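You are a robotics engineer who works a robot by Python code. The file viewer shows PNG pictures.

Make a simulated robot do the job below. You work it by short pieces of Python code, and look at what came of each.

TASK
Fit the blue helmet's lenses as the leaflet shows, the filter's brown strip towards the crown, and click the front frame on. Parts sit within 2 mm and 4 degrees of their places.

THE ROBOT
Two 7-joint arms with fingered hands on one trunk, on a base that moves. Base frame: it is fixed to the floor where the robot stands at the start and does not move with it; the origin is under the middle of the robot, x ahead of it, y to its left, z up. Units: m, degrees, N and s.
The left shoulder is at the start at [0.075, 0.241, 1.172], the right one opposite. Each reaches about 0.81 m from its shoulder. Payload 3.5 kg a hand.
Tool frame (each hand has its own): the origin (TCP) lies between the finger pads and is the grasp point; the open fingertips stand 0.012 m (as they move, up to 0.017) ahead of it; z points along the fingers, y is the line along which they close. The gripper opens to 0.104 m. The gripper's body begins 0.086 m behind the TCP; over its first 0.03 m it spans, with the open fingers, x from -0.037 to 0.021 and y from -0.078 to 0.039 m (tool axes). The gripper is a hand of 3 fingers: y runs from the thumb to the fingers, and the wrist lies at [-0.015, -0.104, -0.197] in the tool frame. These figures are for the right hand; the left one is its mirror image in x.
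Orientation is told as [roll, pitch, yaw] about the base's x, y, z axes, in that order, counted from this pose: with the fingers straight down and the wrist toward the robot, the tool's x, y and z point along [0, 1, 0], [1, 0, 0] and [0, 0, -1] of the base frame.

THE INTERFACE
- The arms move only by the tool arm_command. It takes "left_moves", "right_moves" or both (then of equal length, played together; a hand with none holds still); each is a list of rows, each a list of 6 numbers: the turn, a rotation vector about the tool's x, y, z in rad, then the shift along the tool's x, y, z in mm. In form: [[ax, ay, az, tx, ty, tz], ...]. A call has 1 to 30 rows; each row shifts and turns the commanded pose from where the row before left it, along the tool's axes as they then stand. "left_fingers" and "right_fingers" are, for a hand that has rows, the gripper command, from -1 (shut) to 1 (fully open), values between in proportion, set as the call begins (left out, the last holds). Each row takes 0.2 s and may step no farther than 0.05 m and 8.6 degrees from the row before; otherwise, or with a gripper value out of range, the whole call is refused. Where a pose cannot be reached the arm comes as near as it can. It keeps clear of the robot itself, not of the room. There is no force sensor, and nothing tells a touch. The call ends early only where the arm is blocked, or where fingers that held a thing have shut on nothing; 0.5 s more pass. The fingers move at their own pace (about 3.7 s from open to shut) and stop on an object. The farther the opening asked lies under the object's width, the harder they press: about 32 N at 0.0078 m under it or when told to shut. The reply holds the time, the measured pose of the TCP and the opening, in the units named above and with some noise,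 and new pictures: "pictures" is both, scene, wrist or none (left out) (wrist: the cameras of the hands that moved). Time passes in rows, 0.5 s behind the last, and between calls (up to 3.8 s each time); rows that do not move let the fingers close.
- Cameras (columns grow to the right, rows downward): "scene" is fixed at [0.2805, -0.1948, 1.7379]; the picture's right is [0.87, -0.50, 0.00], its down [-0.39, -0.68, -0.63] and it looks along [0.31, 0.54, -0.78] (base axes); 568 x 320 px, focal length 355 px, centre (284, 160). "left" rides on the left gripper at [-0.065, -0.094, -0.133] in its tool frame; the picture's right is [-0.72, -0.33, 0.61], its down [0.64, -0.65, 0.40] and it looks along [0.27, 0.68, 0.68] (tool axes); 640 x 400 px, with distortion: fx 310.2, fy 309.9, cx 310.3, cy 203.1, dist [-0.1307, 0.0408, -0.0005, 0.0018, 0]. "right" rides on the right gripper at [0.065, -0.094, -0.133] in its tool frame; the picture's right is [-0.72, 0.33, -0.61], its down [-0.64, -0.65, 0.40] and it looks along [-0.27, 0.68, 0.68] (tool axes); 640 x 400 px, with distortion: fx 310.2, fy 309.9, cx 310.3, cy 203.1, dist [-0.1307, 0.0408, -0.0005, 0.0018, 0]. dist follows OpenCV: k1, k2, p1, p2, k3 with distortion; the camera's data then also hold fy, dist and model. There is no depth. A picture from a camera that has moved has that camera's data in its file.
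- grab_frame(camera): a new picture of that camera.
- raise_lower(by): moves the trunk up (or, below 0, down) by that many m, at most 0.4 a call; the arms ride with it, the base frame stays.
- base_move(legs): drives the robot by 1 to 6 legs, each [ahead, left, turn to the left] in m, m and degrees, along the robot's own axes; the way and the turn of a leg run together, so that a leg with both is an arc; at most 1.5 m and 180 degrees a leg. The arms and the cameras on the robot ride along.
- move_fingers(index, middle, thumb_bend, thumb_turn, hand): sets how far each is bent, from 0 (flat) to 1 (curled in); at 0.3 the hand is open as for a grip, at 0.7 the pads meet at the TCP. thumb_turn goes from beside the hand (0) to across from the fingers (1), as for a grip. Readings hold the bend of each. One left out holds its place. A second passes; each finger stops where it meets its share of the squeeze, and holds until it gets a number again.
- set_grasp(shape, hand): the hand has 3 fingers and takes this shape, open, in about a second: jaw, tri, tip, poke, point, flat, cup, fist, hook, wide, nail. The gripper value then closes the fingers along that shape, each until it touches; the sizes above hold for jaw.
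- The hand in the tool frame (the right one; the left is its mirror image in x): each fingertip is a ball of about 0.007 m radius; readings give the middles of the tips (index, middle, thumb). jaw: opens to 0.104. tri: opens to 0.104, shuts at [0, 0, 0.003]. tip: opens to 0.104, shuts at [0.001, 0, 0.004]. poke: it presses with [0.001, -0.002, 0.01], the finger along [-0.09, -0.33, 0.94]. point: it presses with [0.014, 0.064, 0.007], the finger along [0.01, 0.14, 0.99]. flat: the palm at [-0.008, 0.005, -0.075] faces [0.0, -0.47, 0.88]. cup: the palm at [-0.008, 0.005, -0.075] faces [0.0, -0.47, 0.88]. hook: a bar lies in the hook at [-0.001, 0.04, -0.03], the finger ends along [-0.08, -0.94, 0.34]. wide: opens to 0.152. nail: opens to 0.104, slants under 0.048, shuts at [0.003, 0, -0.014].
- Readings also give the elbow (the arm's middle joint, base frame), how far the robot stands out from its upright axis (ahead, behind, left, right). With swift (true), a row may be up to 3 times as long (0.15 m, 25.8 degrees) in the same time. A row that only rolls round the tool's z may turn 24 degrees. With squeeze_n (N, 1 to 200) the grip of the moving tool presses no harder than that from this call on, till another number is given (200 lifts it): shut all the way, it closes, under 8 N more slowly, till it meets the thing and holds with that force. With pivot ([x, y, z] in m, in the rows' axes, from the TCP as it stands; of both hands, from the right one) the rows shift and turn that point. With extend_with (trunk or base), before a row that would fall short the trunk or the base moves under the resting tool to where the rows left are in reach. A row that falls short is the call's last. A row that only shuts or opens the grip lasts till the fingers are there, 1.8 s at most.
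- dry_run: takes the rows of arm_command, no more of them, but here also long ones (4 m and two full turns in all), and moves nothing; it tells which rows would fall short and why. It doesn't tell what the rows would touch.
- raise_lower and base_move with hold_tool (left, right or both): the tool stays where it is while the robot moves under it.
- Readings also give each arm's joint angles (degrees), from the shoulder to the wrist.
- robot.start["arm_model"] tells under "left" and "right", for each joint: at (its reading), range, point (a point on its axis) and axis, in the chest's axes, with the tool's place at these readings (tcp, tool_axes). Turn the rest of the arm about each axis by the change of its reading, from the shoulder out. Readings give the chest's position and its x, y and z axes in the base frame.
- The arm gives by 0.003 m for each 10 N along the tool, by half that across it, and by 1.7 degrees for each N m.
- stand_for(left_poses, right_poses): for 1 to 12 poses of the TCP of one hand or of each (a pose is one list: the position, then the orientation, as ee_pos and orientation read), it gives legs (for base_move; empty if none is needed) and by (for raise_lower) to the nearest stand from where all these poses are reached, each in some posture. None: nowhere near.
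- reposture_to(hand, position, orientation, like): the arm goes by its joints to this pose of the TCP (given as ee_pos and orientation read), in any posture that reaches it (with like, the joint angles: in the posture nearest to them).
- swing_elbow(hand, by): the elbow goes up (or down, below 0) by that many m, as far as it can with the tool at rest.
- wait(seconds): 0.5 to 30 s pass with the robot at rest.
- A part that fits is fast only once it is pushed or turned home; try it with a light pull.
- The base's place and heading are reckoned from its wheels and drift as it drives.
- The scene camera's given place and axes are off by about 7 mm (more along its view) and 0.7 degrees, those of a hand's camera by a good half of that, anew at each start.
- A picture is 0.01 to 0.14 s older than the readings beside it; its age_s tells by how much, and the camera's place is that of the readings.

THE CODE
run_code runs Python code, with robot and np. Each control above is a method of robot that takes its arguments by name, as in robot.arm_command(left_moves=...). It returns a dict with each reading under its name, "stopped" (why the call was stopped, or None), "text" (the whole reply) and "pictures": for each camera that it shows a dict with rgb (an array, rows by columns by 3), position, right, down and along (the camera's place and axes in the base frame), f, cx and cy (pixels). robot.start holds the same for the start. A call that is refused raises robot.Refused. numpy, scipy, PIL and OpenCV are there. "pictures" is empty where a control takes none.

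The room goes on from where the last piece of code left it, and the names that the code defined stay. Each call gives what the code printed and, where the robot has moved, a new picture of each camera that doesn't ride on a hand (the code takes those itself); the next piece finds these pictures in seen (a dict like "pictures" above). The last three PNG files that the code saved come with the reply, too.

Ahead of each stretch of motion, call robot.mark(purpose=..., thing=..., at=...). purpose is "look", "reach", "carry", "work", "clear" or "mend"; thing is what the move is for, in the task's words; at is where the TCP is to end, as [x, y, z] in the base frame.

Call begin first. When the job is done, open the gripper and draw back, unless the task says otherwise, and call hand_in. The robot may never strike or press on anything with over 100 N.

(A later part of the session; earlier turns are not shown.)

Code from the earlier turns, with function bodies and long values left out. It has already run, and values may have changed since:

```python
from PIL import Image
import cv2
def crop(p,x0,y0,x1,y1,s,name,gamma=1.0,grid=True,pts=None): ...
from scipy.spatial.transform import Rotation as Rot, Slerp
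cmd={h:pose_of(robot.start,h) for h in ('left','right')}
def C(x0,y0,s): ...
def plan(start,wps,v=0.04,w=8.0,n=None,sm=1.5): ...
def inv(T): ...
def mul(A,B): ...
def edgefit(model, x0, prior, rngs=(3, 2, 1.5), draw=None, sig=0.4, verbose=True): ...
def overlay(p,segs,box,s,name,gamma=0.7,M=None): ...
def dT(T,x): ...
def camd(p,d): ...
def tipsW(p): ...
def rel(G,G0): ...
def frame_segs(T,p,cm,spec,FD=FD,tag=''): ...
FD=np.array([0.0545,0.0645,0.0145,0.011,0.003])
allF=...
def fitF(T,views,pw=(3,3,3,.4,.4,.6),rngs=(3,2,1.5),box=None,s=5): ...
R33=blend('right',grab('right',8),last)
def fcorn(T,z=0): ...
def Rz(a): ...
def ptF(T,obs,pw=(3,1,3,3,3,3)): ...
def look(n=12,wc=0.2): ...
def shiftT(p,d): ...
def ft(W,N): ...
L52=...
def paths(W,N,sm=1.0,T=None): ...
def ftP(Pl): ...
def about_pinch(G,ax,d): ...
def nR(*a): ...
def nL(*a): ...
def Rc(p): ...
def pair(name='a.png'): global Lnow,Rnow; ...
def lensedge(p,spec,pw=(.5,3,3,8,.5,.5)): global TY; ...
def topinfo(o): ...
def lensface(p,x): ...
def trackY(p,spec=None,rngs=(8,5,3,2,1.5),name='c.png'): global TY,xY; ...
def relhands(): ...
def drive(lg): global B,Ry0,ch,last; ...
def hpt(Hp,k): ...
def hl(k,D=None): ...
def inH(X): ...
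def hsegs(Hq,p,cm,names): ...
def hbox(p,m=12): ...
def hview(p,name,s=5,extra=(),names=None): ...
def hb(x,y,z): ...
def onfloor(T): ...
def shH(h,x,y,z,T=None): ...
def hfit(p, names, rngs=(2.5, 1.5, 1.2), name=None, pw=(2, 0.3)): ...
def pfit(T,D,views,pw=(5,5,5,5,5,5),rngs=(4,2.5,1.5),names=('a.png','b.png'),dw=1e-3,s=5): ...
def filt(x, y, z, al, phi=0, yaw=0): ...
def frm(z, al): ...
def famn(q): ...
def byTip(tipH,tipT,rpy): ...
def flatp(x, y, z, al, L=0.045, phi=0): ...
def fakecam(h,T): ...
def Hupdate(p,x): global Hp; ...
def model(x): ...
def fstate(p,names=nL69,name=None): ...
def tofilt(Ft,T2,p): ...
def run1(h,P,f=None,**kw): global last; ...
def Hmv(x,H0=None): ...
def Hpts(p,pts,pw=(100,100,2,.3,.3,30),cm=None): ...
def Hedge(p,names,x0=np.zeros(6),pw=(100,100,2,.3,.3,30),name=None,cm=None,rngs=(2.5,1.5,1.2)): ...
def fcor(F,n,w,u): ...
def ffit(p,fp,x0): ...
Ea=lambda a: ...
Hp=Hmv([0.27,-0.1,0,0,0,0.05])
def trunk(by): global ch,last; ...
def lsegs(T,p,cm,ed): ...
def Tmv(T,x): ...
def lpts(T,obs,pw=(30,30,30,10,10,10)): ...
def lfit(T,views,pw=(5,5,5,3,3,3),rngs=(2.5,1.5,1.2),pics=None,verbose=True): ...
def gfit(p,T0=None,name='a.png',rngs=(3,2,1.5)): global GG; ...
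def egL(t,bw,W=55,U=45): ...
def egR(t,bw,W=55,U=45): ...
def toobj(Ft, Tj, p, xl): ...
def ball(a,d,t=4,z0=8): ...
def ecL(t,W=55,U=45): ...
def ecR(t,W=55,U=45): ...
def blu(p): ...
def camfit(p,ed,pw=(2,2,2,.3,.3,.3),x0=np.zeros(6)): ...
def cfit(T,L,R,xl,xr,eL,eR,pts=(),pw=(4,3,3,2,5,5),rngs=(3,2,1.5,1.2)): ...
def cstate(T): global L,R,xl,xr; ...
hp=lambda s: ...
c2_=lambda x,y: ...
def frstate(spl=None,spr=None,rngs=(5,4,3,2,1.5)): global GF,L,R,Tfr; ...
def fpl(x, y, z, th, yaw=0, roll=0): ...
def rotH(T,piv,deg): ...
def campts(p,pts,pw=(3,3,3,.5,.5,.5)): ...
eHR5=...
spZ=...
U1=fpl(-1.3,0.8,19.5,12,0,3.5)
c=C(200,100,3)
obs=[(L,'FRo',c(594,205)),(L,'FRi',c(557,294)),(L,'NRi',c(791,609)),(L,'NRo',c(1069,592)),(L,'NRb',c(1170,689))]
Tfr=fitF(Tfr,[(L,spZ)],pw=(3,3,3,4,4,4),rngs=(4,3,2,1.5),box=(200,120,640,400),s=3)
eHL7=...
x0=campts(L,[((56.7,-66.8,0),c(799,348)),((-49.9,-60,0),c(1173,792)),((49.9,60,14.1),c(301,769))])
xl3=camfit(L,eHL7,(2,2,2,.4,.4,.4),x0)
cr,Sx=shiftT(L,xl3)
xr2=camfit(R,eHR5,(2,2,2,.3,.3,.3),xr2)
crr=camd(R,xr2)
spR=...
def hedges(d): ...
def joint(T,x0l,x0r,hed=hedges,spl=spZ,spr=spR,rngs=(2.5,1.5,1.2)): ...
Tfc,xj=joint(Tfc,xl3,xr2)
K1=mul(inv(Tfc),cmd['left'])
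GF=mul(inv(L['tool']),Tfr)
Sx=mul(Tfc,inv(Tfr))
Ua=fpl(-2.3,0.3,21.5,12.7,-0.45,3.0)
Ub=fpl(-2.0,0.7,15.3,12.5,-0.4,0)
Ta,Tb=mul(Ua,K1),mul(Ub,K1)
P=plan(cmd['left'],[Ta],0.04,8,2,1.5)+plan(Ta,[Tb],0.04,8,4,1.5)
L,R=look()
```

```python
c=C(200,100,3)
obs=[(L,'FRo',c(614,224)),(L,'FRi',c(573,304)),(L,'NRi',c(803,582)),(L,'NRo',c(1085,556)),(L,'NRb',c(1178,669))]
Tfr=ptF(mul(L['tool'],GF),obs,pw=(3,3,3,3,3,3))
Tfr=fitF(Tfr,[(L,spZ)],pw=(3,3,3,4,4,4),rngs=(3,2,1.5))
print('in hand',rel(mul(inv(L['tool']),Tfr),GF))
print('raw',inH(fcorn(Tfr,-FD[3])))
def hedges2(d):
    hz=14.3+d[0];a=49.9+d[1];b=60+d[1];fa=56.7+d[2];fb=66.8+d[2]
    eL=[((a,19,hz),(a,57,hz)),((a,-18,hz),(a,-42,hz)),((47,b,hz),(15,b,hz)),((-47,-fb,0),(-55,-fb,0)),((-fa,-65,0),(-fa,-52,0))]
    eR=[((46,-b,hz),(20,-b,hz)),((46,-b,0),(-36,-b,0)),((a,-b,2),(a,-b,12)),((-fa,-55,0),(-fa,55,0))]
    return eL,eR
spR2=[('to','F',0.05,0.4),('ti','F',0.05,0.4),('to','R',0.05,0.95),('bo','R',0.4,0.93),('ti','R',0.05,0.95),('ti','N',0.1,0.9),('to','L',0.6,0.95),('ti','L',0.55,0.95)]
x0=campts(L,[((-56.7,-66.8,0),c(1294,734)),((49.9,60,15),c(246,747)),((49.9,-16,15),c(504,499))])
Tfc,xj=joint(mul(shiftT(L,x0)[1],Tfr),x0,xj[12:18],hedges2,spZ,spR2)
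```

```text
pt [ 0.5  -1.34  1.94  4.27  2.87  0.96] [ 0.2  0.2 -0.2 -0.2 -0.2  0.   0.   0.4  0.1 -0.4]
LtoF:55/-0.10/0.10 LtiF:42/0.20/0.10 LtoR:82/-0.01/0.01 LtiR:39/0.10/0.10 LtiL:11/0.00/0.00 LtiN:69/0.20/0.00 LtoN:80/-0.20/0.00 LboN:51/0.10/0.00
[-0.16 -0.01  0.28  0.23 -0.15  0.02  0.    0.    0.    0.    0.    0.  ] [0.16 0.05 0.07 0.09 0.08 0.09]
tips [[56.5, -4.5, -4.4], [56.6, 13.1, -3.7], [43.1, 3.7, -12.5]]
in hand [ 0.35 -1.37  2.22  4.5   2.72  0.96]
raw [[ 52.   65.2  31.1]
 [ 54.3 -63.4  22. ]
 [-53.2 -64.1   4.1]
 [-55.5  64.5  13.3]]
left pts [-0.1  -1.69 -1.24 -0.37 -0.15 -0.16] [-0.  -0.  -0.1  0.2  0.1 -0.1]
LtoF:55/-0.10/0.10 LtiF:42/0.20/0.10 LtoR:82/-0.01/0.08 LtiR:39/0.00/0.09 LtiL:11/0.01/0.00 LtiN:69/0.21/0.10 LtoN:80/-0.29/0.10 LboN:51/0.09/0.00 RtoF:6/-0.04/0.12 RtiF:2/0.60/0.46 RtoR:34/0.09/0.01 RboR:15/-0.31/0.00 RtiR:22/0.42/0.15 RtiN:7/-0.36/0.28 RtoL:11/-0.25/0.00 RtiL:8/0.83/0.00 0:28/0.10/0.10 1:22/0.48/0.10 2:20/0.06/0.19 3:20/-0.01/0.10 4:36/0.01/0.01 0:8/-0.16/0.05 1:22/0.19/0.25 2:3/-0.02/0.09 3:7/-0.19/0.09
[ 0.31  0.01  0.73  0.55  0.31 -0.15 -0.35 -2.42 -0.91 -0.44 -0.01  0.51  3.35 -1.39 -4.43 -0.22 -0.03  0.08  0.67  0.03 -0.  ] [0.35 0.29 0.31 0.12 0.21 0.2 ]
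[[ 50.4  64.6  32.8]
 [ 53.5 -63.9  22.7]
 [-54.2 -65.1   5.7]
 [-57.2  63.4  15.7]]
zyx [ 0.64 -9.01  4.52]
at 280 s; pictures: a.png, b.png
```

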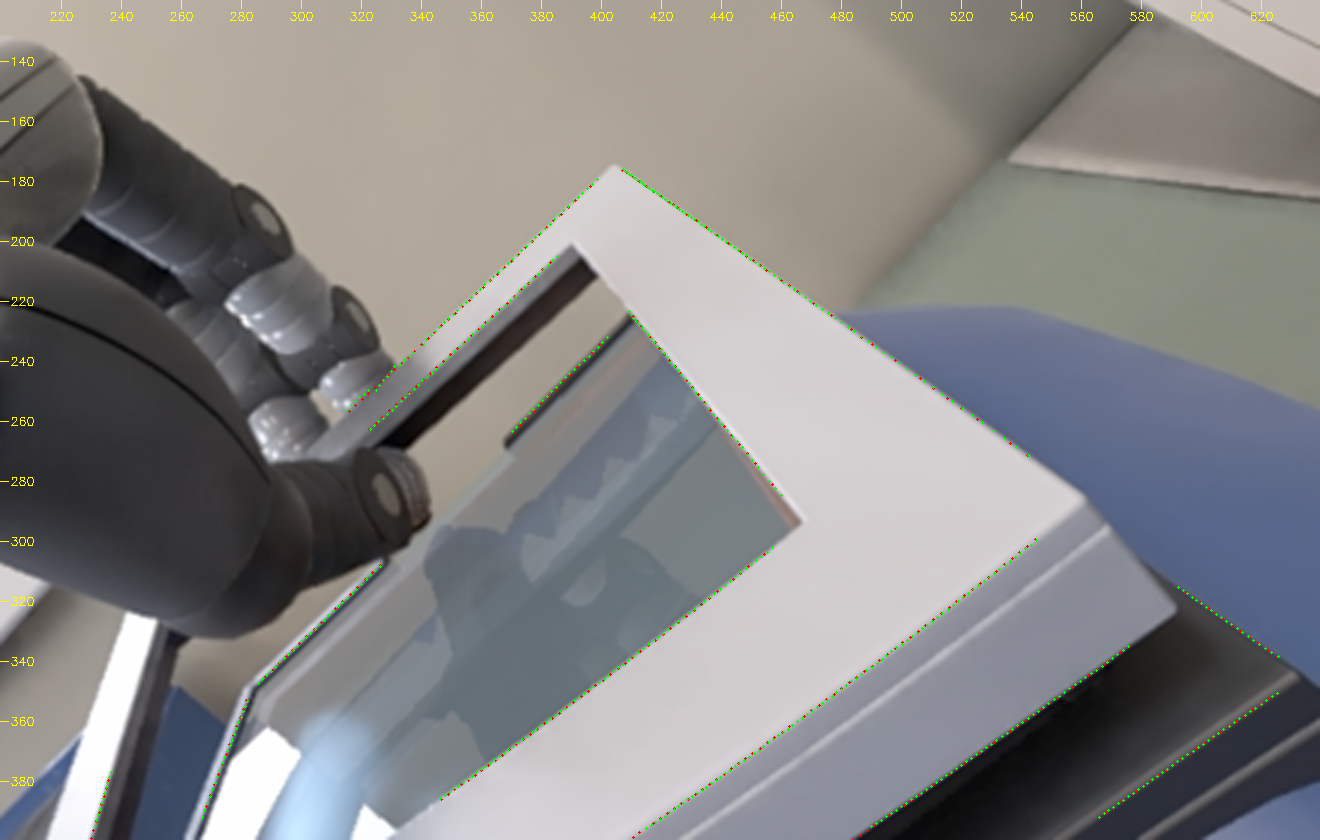

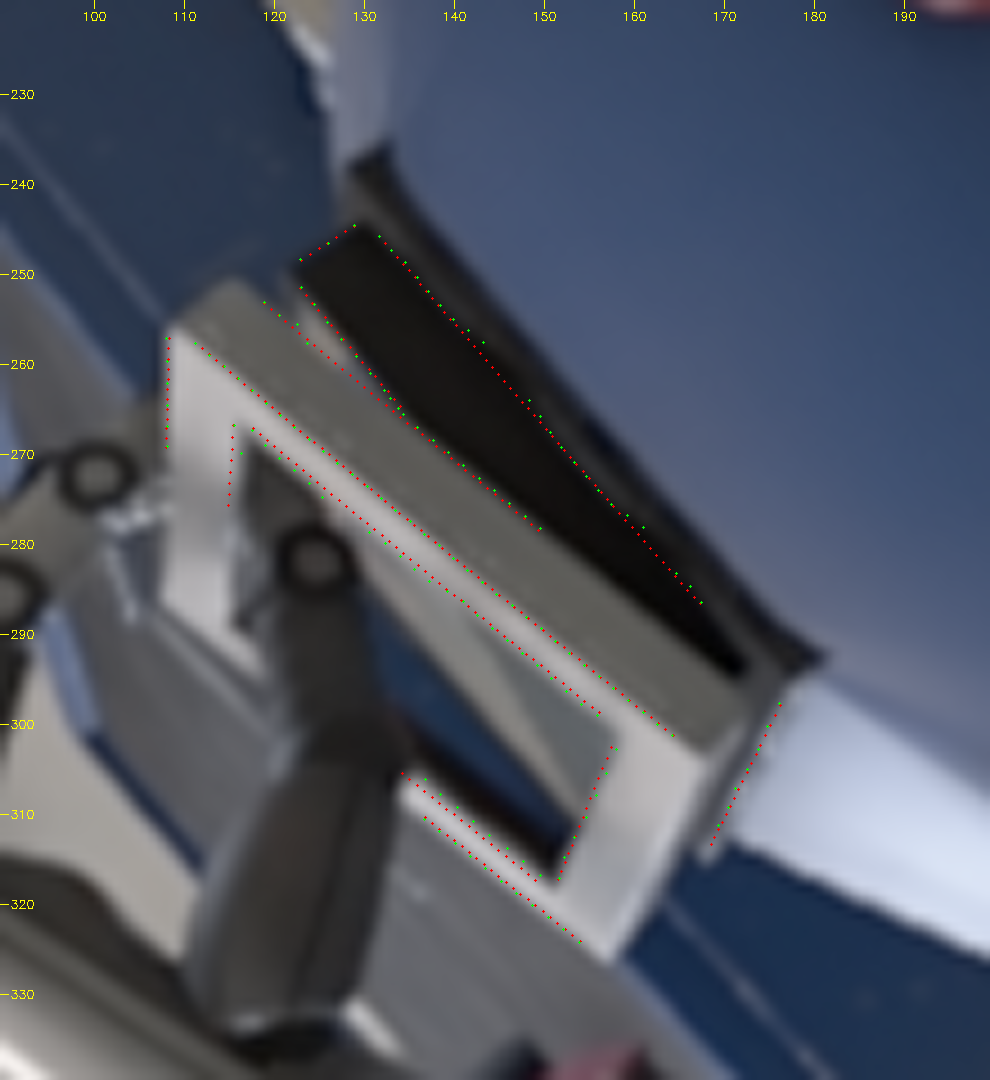

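```python
import os,glob
print([(f,os.path.getmtime(f)) for f in glob.glob('*.png')])
out=[]
for k,v in list(globals().items()):
    if isinstance(v,dict) and 'rgb' in v: out.append((k,v.get('hand'),np.round(v['position'],3).tolist()))
    elif isinstance(v,(list,tuple)) and len(v) and isinstance(v[0],dict) and 'rgb' in v[0]: out.append((k,'list',len(v)))
    elif isinstance(v,dict) and len(v) and all(isinstance(q,dict) and 'rgb' in q for q in v.values()): out.append((k,'dict',list(v)))
for o in out: print(o)
crop(R,110,230,190,320,12,'a.png',0.4)
crop(L,210,310,310,400,12,'b.png',0.5)
crop(L,470,270,640,400,7,'c.png',0.4)
```

```text
0.154, 1.135])
('L8', 'left', [0.485, 0.345, 1.243])
('S9', None, [0.28, -0.195, 1.738])
('R9', 'right', [0.392, 0.154, 1.135])
('L9', 'left', [0.485, 0.345, 1.243])
('S10', None, [0.28, -0.195, 1.738])
('R10', 'right', [0.346, 0.027, 1.285])
('L10', 'left', [0.365, 0.367, 1.318])
('R11', 'right', [0.29, -0.272, 1.064])
('L11', 'left', [0.485, 0.642, 1.296])
('R12', 'right', [0.203, -0.277, 0.727])
('L12', 'left', [0.262, 0.532, 1.115])
('S12', None, [0.28, -0.195, 1.738])
('c9', 'right', [0.393, 0.153, 1.134])
('cm', None, [0.28, -0.195, 1.738])
('L13', 'left', [-0.111, 0.531, 1.117])
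('R13', 'right', [-0.17, -0.277, 0.727])
('S13', None, [0.28, -0.195, 1.738])
('L14', 'left', [-0.111, 0.531, 0.848])
('R14', 'right', [-0.17, -0.276, 0.459])
('L15', 'left', [-0.113, 0.53, 1.116])
('R15', 'right', [-0.17, -0.276, 0.725])
('L16', 'left', [0.336, 0.493, 1.251])
('R16', 'right', [0.336, -0.068, 1.188])
('R17', 'right', [0.453, 0.057, 1.023])
('L17', 'left', [0.436, 0.472, 1.157])
('R18', 'right', [0.456, 0.106, 1.01])
('L18', 'left', [0.436, 0.472, 1.158])
('R19', 'right', [0.456, 0.106, 1.019])
('R20', 'right', [0.456, 0.106, 1.019])
('L20', 'left', [0.436, 0.472, 1.158])
('R21', 'right', [0.456, 0.106, 1.019])
('L21', 'left', [0.436, 0.472, 1.158])
('R22', 'right', [0.456, 0.106, 1.022])
('L22', 'left', [0.436, 0.472, 1.158])
('Ls', 'list', 4)
('Rp_', 'right', [0.456, 0.106, 1.022])
('Lp_', 'left', [0.436, 0.472, 1.157])
('R23', 'right', [0.457, 0.106, 1.029])
('L23', 'left', [0.436, 0.472, 1.157])
('R24', 'right', [0.457, 0.106, 1.029])
('L24', 'left', [0.436, 0.472, 1.158])
('R25', 'right', [0.461, 0.036, 1.213])
('L25', 'left', [0.467, 0.468, 1.135])
('R26', 'right', [0.461, 0.036, 1.213])
('L26', 'left', [0.461, 0.394, 1.138])
('R27', 'right', [0.461, 0.037, 1.213])
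('L27', 'left', [0.461, 0.394, 1.138])
('R28', 'right', [0.461, 0.034, 1.213])
('L28', 'left', [0.461, 0.394, 1.138])
('L29', 'left', [0.461, 0.394, 1.138])
('R30', 'right', [0.407, 0.122, 1.027])
('L30', 'left', [0.407, 0.415, 1.288])
('R31', 'right', [0.418, 0.067, 1.024])
('S31', None, [0.28, -0.195, 1.738])
('L32', 'left', [0.407, 0.415, 1.288])
('R32', 'right', [0.612, -0.286, 0.923])
('R33', 'right', [0.603, -0.245, 0.923])
('L33', 'left', [0.407, 0.415, 1.288])
('R34', 'right', [0.603, -0.246, 0.923])
('L34', 'left', [0.407, 0.415, 1.288])
('R35', 'right', [0.602, -0.246, 0.953])
('R36', 'right', [0.602, -0.246, 0.953])
('L36', 'left', [0.407, 0.415, 1.288])
('S36', None, [0.28, -0.195, 1.738])
('L37', 'left', [0.361, 0.254, 1.288])
('R37', 'right', [0.161, -0.407, 0.954])
('L38', 'left', [0.101, 0.241, 0.476])
('R38', 'right', [0.014, 0.066, 0.484])
('L39', 'left', [0.1, 0.24, 0.336])
('R39', 'right', [0.015, 0.067, 0.345])
('L40', 'left', [0.216, 0.172, 0.336])
('R40', 'right', [0.129, -0.002, 0.344])
('L41', 'left', [0.213, 0.158, 0.282])
('R41', 'right', [0.138, 0.02, 0.287])
('L42', 'left', [0.213, 0.158, 0.282])
('R42', 'right', [0.138, 0.02, 0.287])
('L43', 'left', [0.204, 0.147, 0.269])
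('R43', 'right', [0.141, 0.022, 0.272])
('L44', 'left', [0.201, 0.14, 0.267])
('R44', 'right', [0.146, 0.027, 0.272])
('L45', 'left', [0.213, 0.161, 0.279])
('R45', 'right', [0.142, 0.022, 0.287])
('L46', 'left', [0.193, 0.132, 0.266])
('R46', 'right', [0.137, 0.023, 0.273])
('L47', 'left', [0.192, 0.132, 0.267])
('R47', 'right', [0.116, -0.007, 0.304])
('L48', 'left', [0.191, 0.132, 0.266])
('R48', 'right', [0.101, -0.028, 0.332])
('L49', 'left', [0.174, 0.15, 0.28])
('R49', 'right', [0.133, 0.023, 0.322])
('L50', 'left', [0.173, 0.147, 0.279])
('R50', 'right', [0.141, 0.039, 0.324])
('L51', 'left', [0.177, 0.144, 0.371])
('R51', 'right', [0.145, 0.036, 0.414])
('L52', 'left', [0.217, 0.103, 0.45])
('R52', 'right', [0.173, -0.003, 0.521])
('L53', 'left', [0.201, 0.133, 0.324])
('R53', 'right', [0.168, 0.013, 0.371])
('L54', 'left', [0.206, 0.14, 0.302])
('R54', 'right', [0.161, 0.044, 0.303])
('L55', 'left', [0.211, 0.13, 0.292])
('R55', 'right', [0.168, 0.053, 0.302])
('Lc', 'left', [0.211, 0.13, 0.292])
('Lnow', 'left', [0.493, 0.593, 1.327])
('Rnow', 'right', [0.514, 0.509, 1.336])
('L56', 'left', [0.22, 0.124, 0.352])
('R56', 'right', [0.178, 0.047, 0.361])
('L60', 'left', [0.493, 0.593, 1.327])
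('R60', 'right', [0.514, 0.509, 1.336])
('L61', 'left', [0.489, 0.614, 1.276])
('R61', 'right', [0.511, 0.529, 1.289])
('L62', 'left', [0.513, 0.616, 1.262])
('R62', 'right', [0.536, 0.531, 1.276])
('L63', 'left', [0.504, 0.616, 1.264])
('R63', 'right', [0.526, 0.533, 1.277])
('L64', 'left', [0.495, 0.614, 1.27])
('R64', 'right', [0.519, 0.532, 1.283])
('L65', 'left', [0.49, 0.613, 1.264])
('R65', 'right', [0.524, 0.534, 1.273])
('L66', 'left', [0.471, 0.637, 1.294])
('R66', 'right', [0.552, 0.46, 1.27])
('L67', 'left', [0.471, 0.637, 1.294])
('R67', 'right', [0.553, 0.419, 1.286])
('L68', 'left', [0.473, 0.633, 1.294])
('R68', 'right', [0.596, 0.2, 1.285])
('L69', 'left', [0.586, 0.467, 1.25])
('R69', 'right', [0.475, -0.067, 1.327])
('L', 'left', [0.471, 0.471, 1.031])
('cc', 'left', [0.579, 0.463, 1.219])
('S', 'scene', [0.28, -0.195, 1.738])
('L72', 'left', [0.588, 0.425, 1.14])
('R72', 'right', [0.475, -0.066, 1.327])
('L73', 'left', [0.415, 0.2, 1.219])
('R73', 'right', [0.475, -0.067, 1.327])
('L74', 'left', [0.415, 0.201, 1.118])
('R74', 'right', [0.476, -0.067, 1.227])
('L75', 'left', [0.415, 0.202, 1.08])
('R75', 'right', [0.476, -0.067, 1.226])
('L76', 'left', [0.415, 0.202, 1.08])
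('R76', 'right', [0.476, -0.067, 1.226])
('L77', 'left', [0.414, 0.202, 1.121])
('R77', 'right', [0.476, -0.067, 1.226])
('L78', 'left', [0.478, 0.468, 1.196])
('R78', 'right', [0.476, -0.067, 1.226])
('L79', 'left', [0.48, 0.461, 1.171])
('R79', 'right', [0.476, -0.067, 1.226])
('L80', 'left', [0.481, 0.466, 1.165])
('R80', 'right', [0.476, -0.067, 1.226])
('L81', 'left', [0.482, 0.465, 1.164])
('R81', 'right', [0.476, -0.067, 1.226])
('L82', 'left', [0.427, 0.458, 1.098])
('R82', 'right', [0.476, -0.067, 1.226])
('L83', 'left', [0.407, 0.455, 1.092])
('R83', 'right', [0.476, -0.067, 1.226])
('L84', 'left', [0.497, 0.2, 1.107])
('R84', 'right', [0.476, -0.067, 1.226])
('L85', 'left', [0.497, 0.201, 1.077])
('R85', 'right', [0.476, -0.067, 1.226])
('L86', 'left', [0.497, 0.201, 1.122])
('R86', 'right', [0.476, -0.067, 1.226])
('Lb', 'left', [0.478, 0.472, 1.188])
('Rb', 'right', [0.476, -0.067, 1.226])
('L87', 'left', [0.478, 0.472, 1.188])
('R87', 'right', [0.476, -0.067, 1.226])
('cl', 'left', [0.419, 0.479, 1.103])
('L88', 'left', [0.476, 0.473, 1.174])
('R88', 'right', [0.476, -0.067, 1.226])
('L89', 'left', [0.471, 0.483, 1.172])
('R89', 'right', [0.476, -0.067, 1.226])
('L90', 'left', [0.469, 0.486, 1.17])
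('R90', 'right', [0.476, -0.067, 1.226])
('L92', 'left', [0.47, 0.485, 1.169])
('R92', 'right', [0.476, -0.068, 1.226])
('L93', 'left', [0.47, 0.486, 1.168])
('R93', 'right', [0.476, -0.068, 1.226])
('L94', 'left', [0.47, 0.485, 1.168])
('R94', 'right', [0.476, -0.067, 1.226])
('L95', 'left', [0.414, 0.479, 1.103])
('R95', 'right', [0.476, -0.067, 1.226])
('L96', 'left', [0.395, 0.477, 1.094])
('R96', 'right', [0.476, -0.067, 1.226])
('L97', 'left', [0.423, 0.453, 1.164])
('R97', 'right', [0.476, -0.067, 1.226])
('L98', 'left', [0.404, 0.229, 1.126])
('R98', 'right', [0.527, 0.051, 1.06])
('L99', 'left', [0.402, 0.215, 1.074])
('R99', 'right', [0.527, 0.051, 1.06])
('L100', 'left', [0.403, 0.214, 1.072])
('R100', 'right', [0.527, 0.051, 1.059])
('L101', 'left', [0.403, 0.213, 1.072])
('R101', 'right', [0.527, 0.051, 1.06])
('L102', 'left', [0.403, 0.214, 1.072])
('R102', 'right', [0.526, 0.051, 1.06])
('L103', 'left', [0.384, 0.198, 1.035])
('R103', 'right', [0.526, 0.051, 1.06])
('L104', 'left', [0.395, 0.186, 1.021])
('R104', 'right', [0.526, 0.051, 1.06])
('L106', 'left', [0.469, 0.467, 1.048])
('R106', 'right', [0.54, -0.001, 1.096])
('L107', 'left', [0.474, 0.467, 1.034])
('R107', 'right', [0.54, -0.001, 1.096])
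('cr', 'left', [0.477, 0.464, 1.038])
('crr', 'right', [0.537, -0.006, 1.097])
at 280 s; pictures: a.png, b.png, c.png
```

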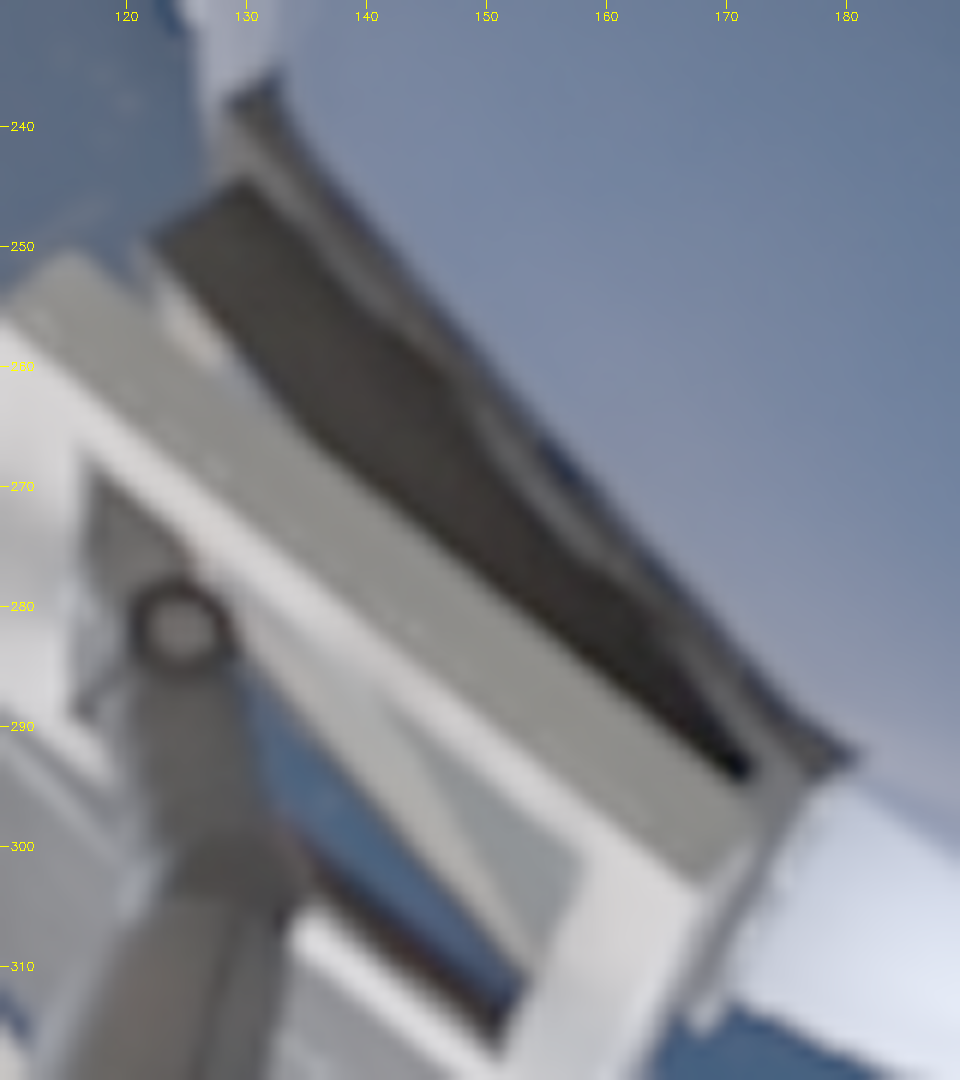

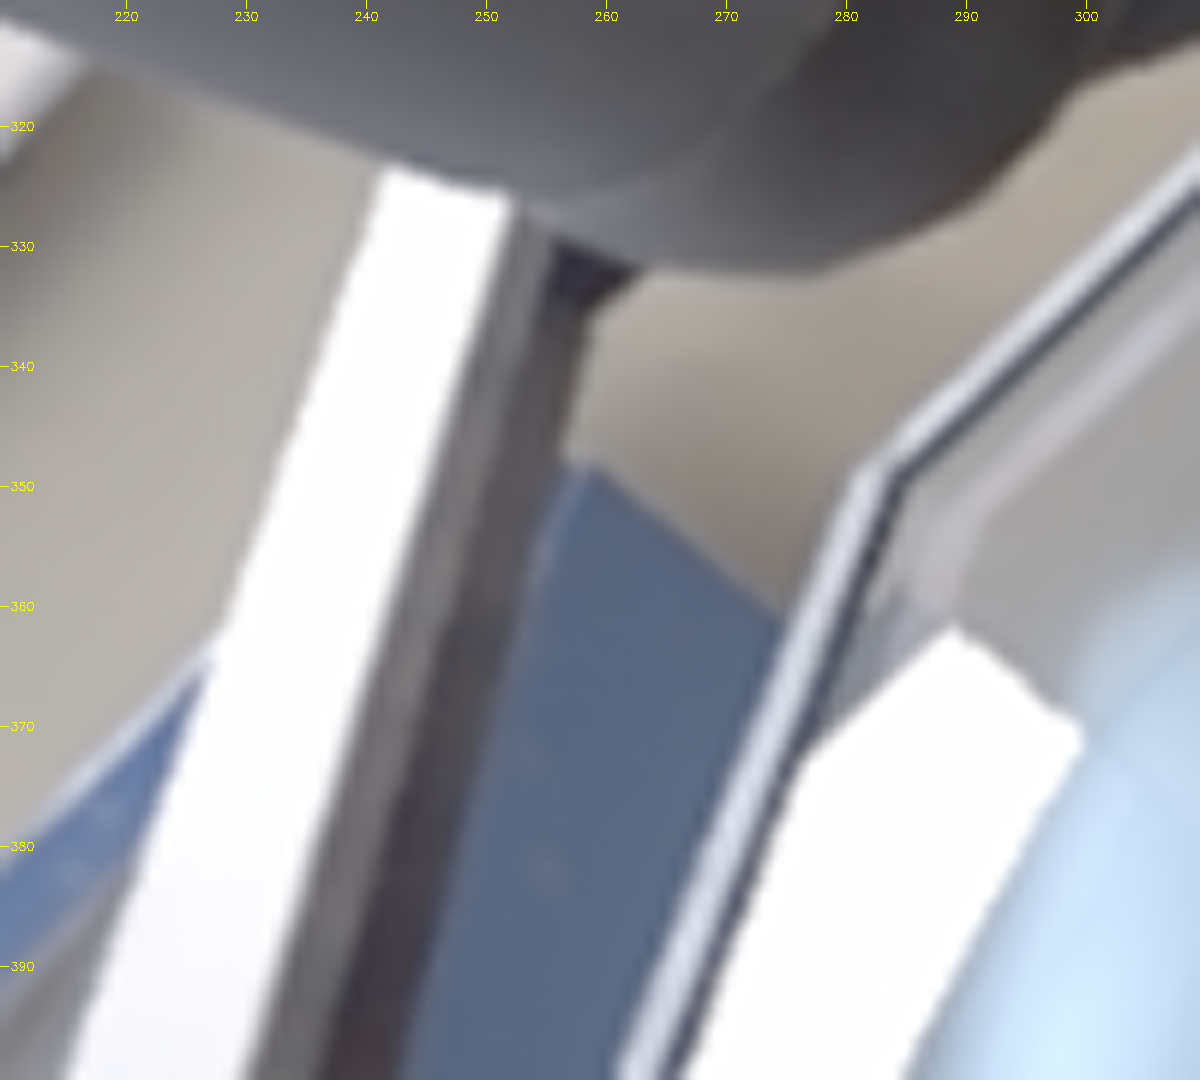

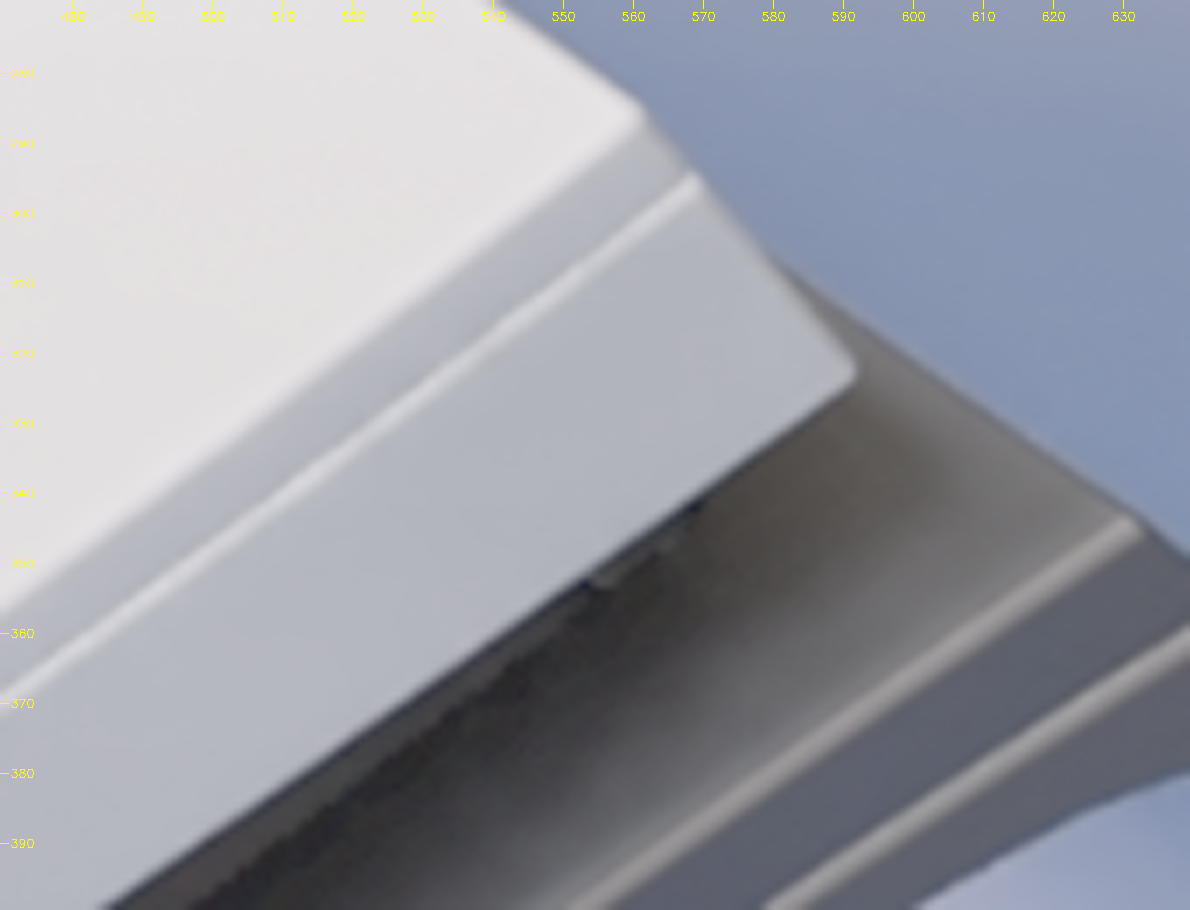

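```python
L108,R108=L,R;Tfc108,Tfr108,xj108=Tfc,Tfr,xj
def sheet(names,fn,cols=3):
    ims=[]
    for n in names:
        a=globals()[n]['rgb'].copy();a=(255*(a/255.)**0.7).astype(np.uint8);a=np.ascontiguousarray(a);cv2.putText(a,n,(10,25),0,0.8,(255,255,0),2);ims.append(a)
    while len(ims)%cols: ims.append(ims[0]*0)
    Image.fromarray(np.vstack([np.hstack(ims[i:i+cols]) for i in range(0,len(ims),cols)])).save(fn)
sheet(['R32','R33','R35','L38','R38','L41','L52','L66','R66'],'a.png')
sheet(['L98','R98','L99','L102','R102','L103','R103','L104','R104'],'b.png')
```

```text
at 280 s; pictures: a.png, b.png
```

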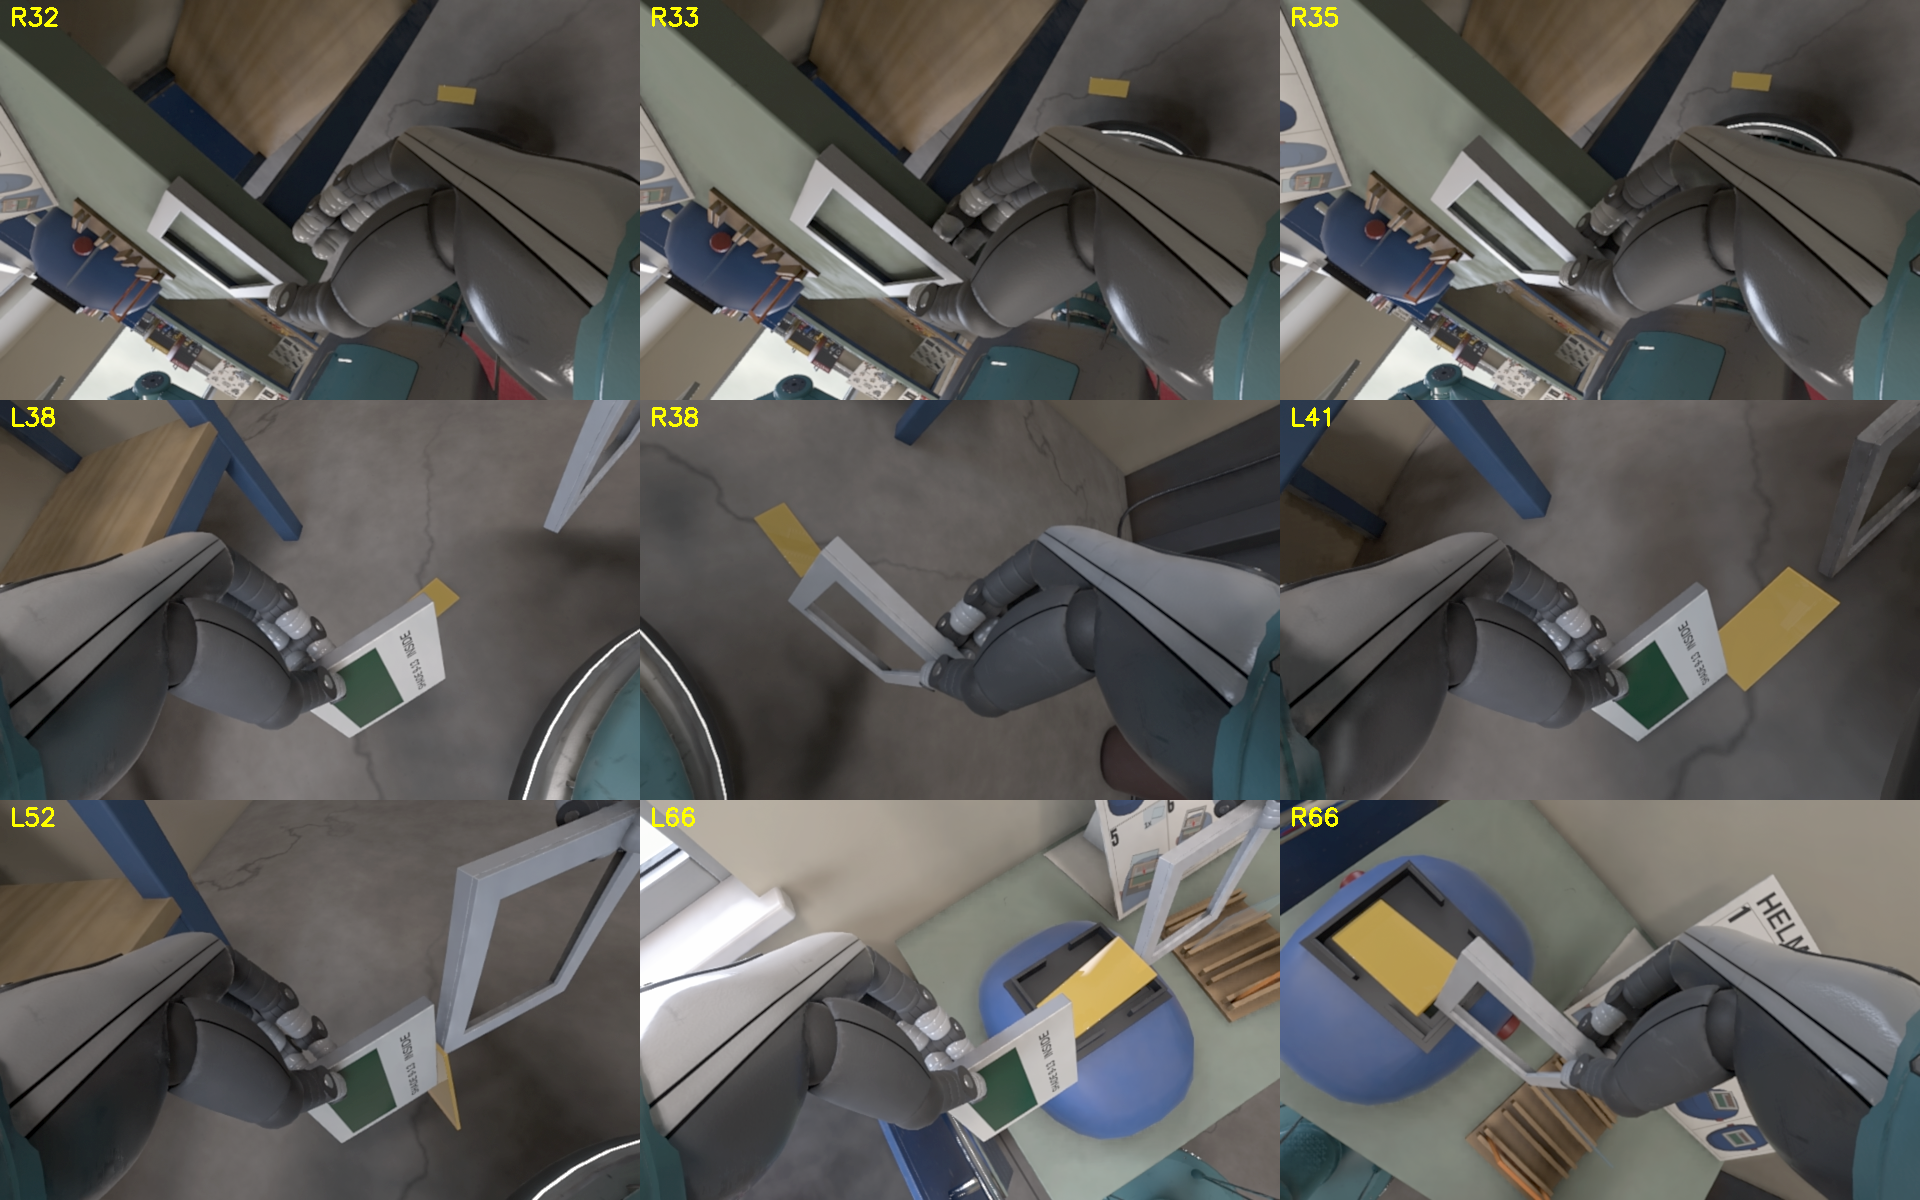

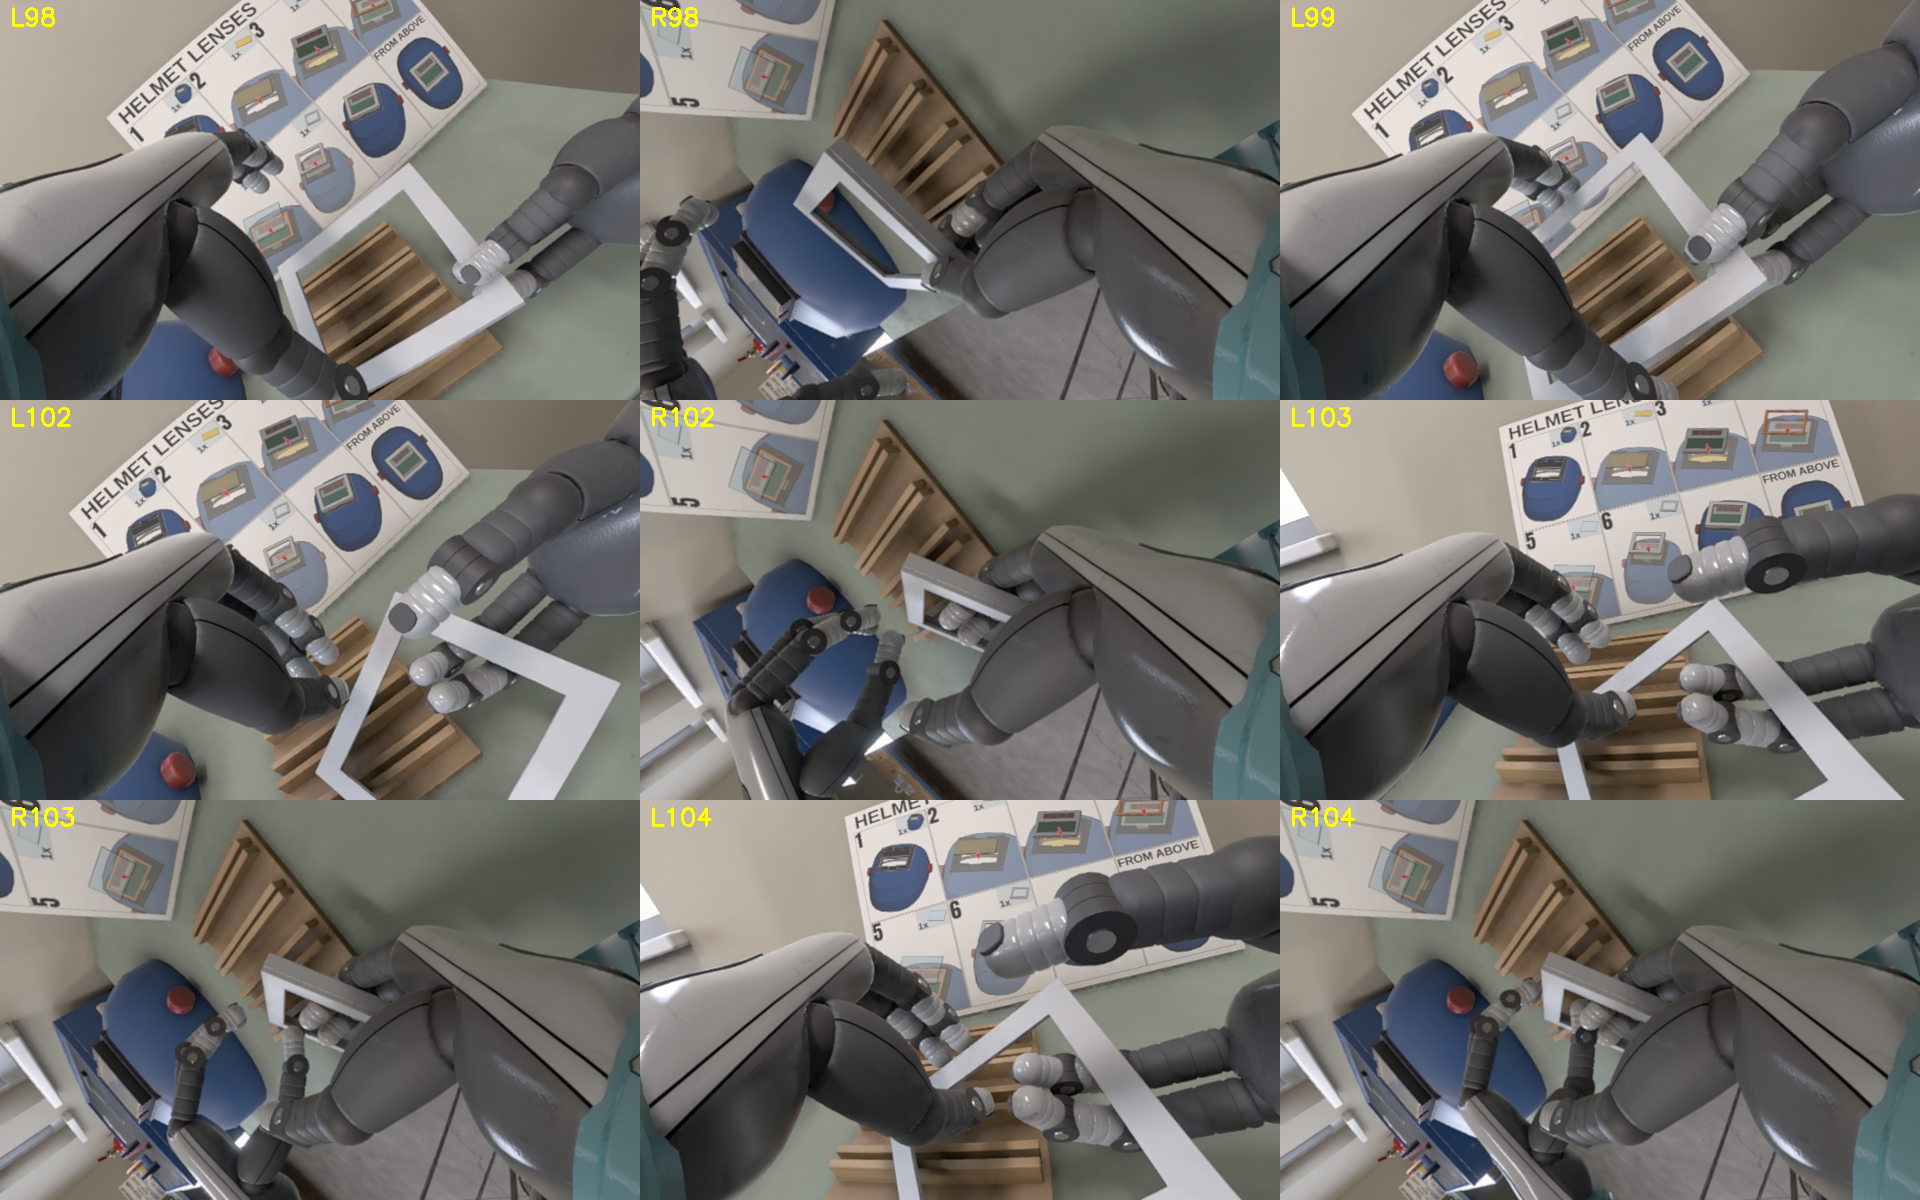

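```python
crop(L52,430,10,640,250,5,'a.png',0.55)
crop(R33,140,135,340,295,6,'b.png',0.5)
sheet(['L53','L54','L55','L56','L60','L62','L65','L67','L68'],'c.png')
```

```text
at 280 s; pictures: a.png, b.png, c.png
```

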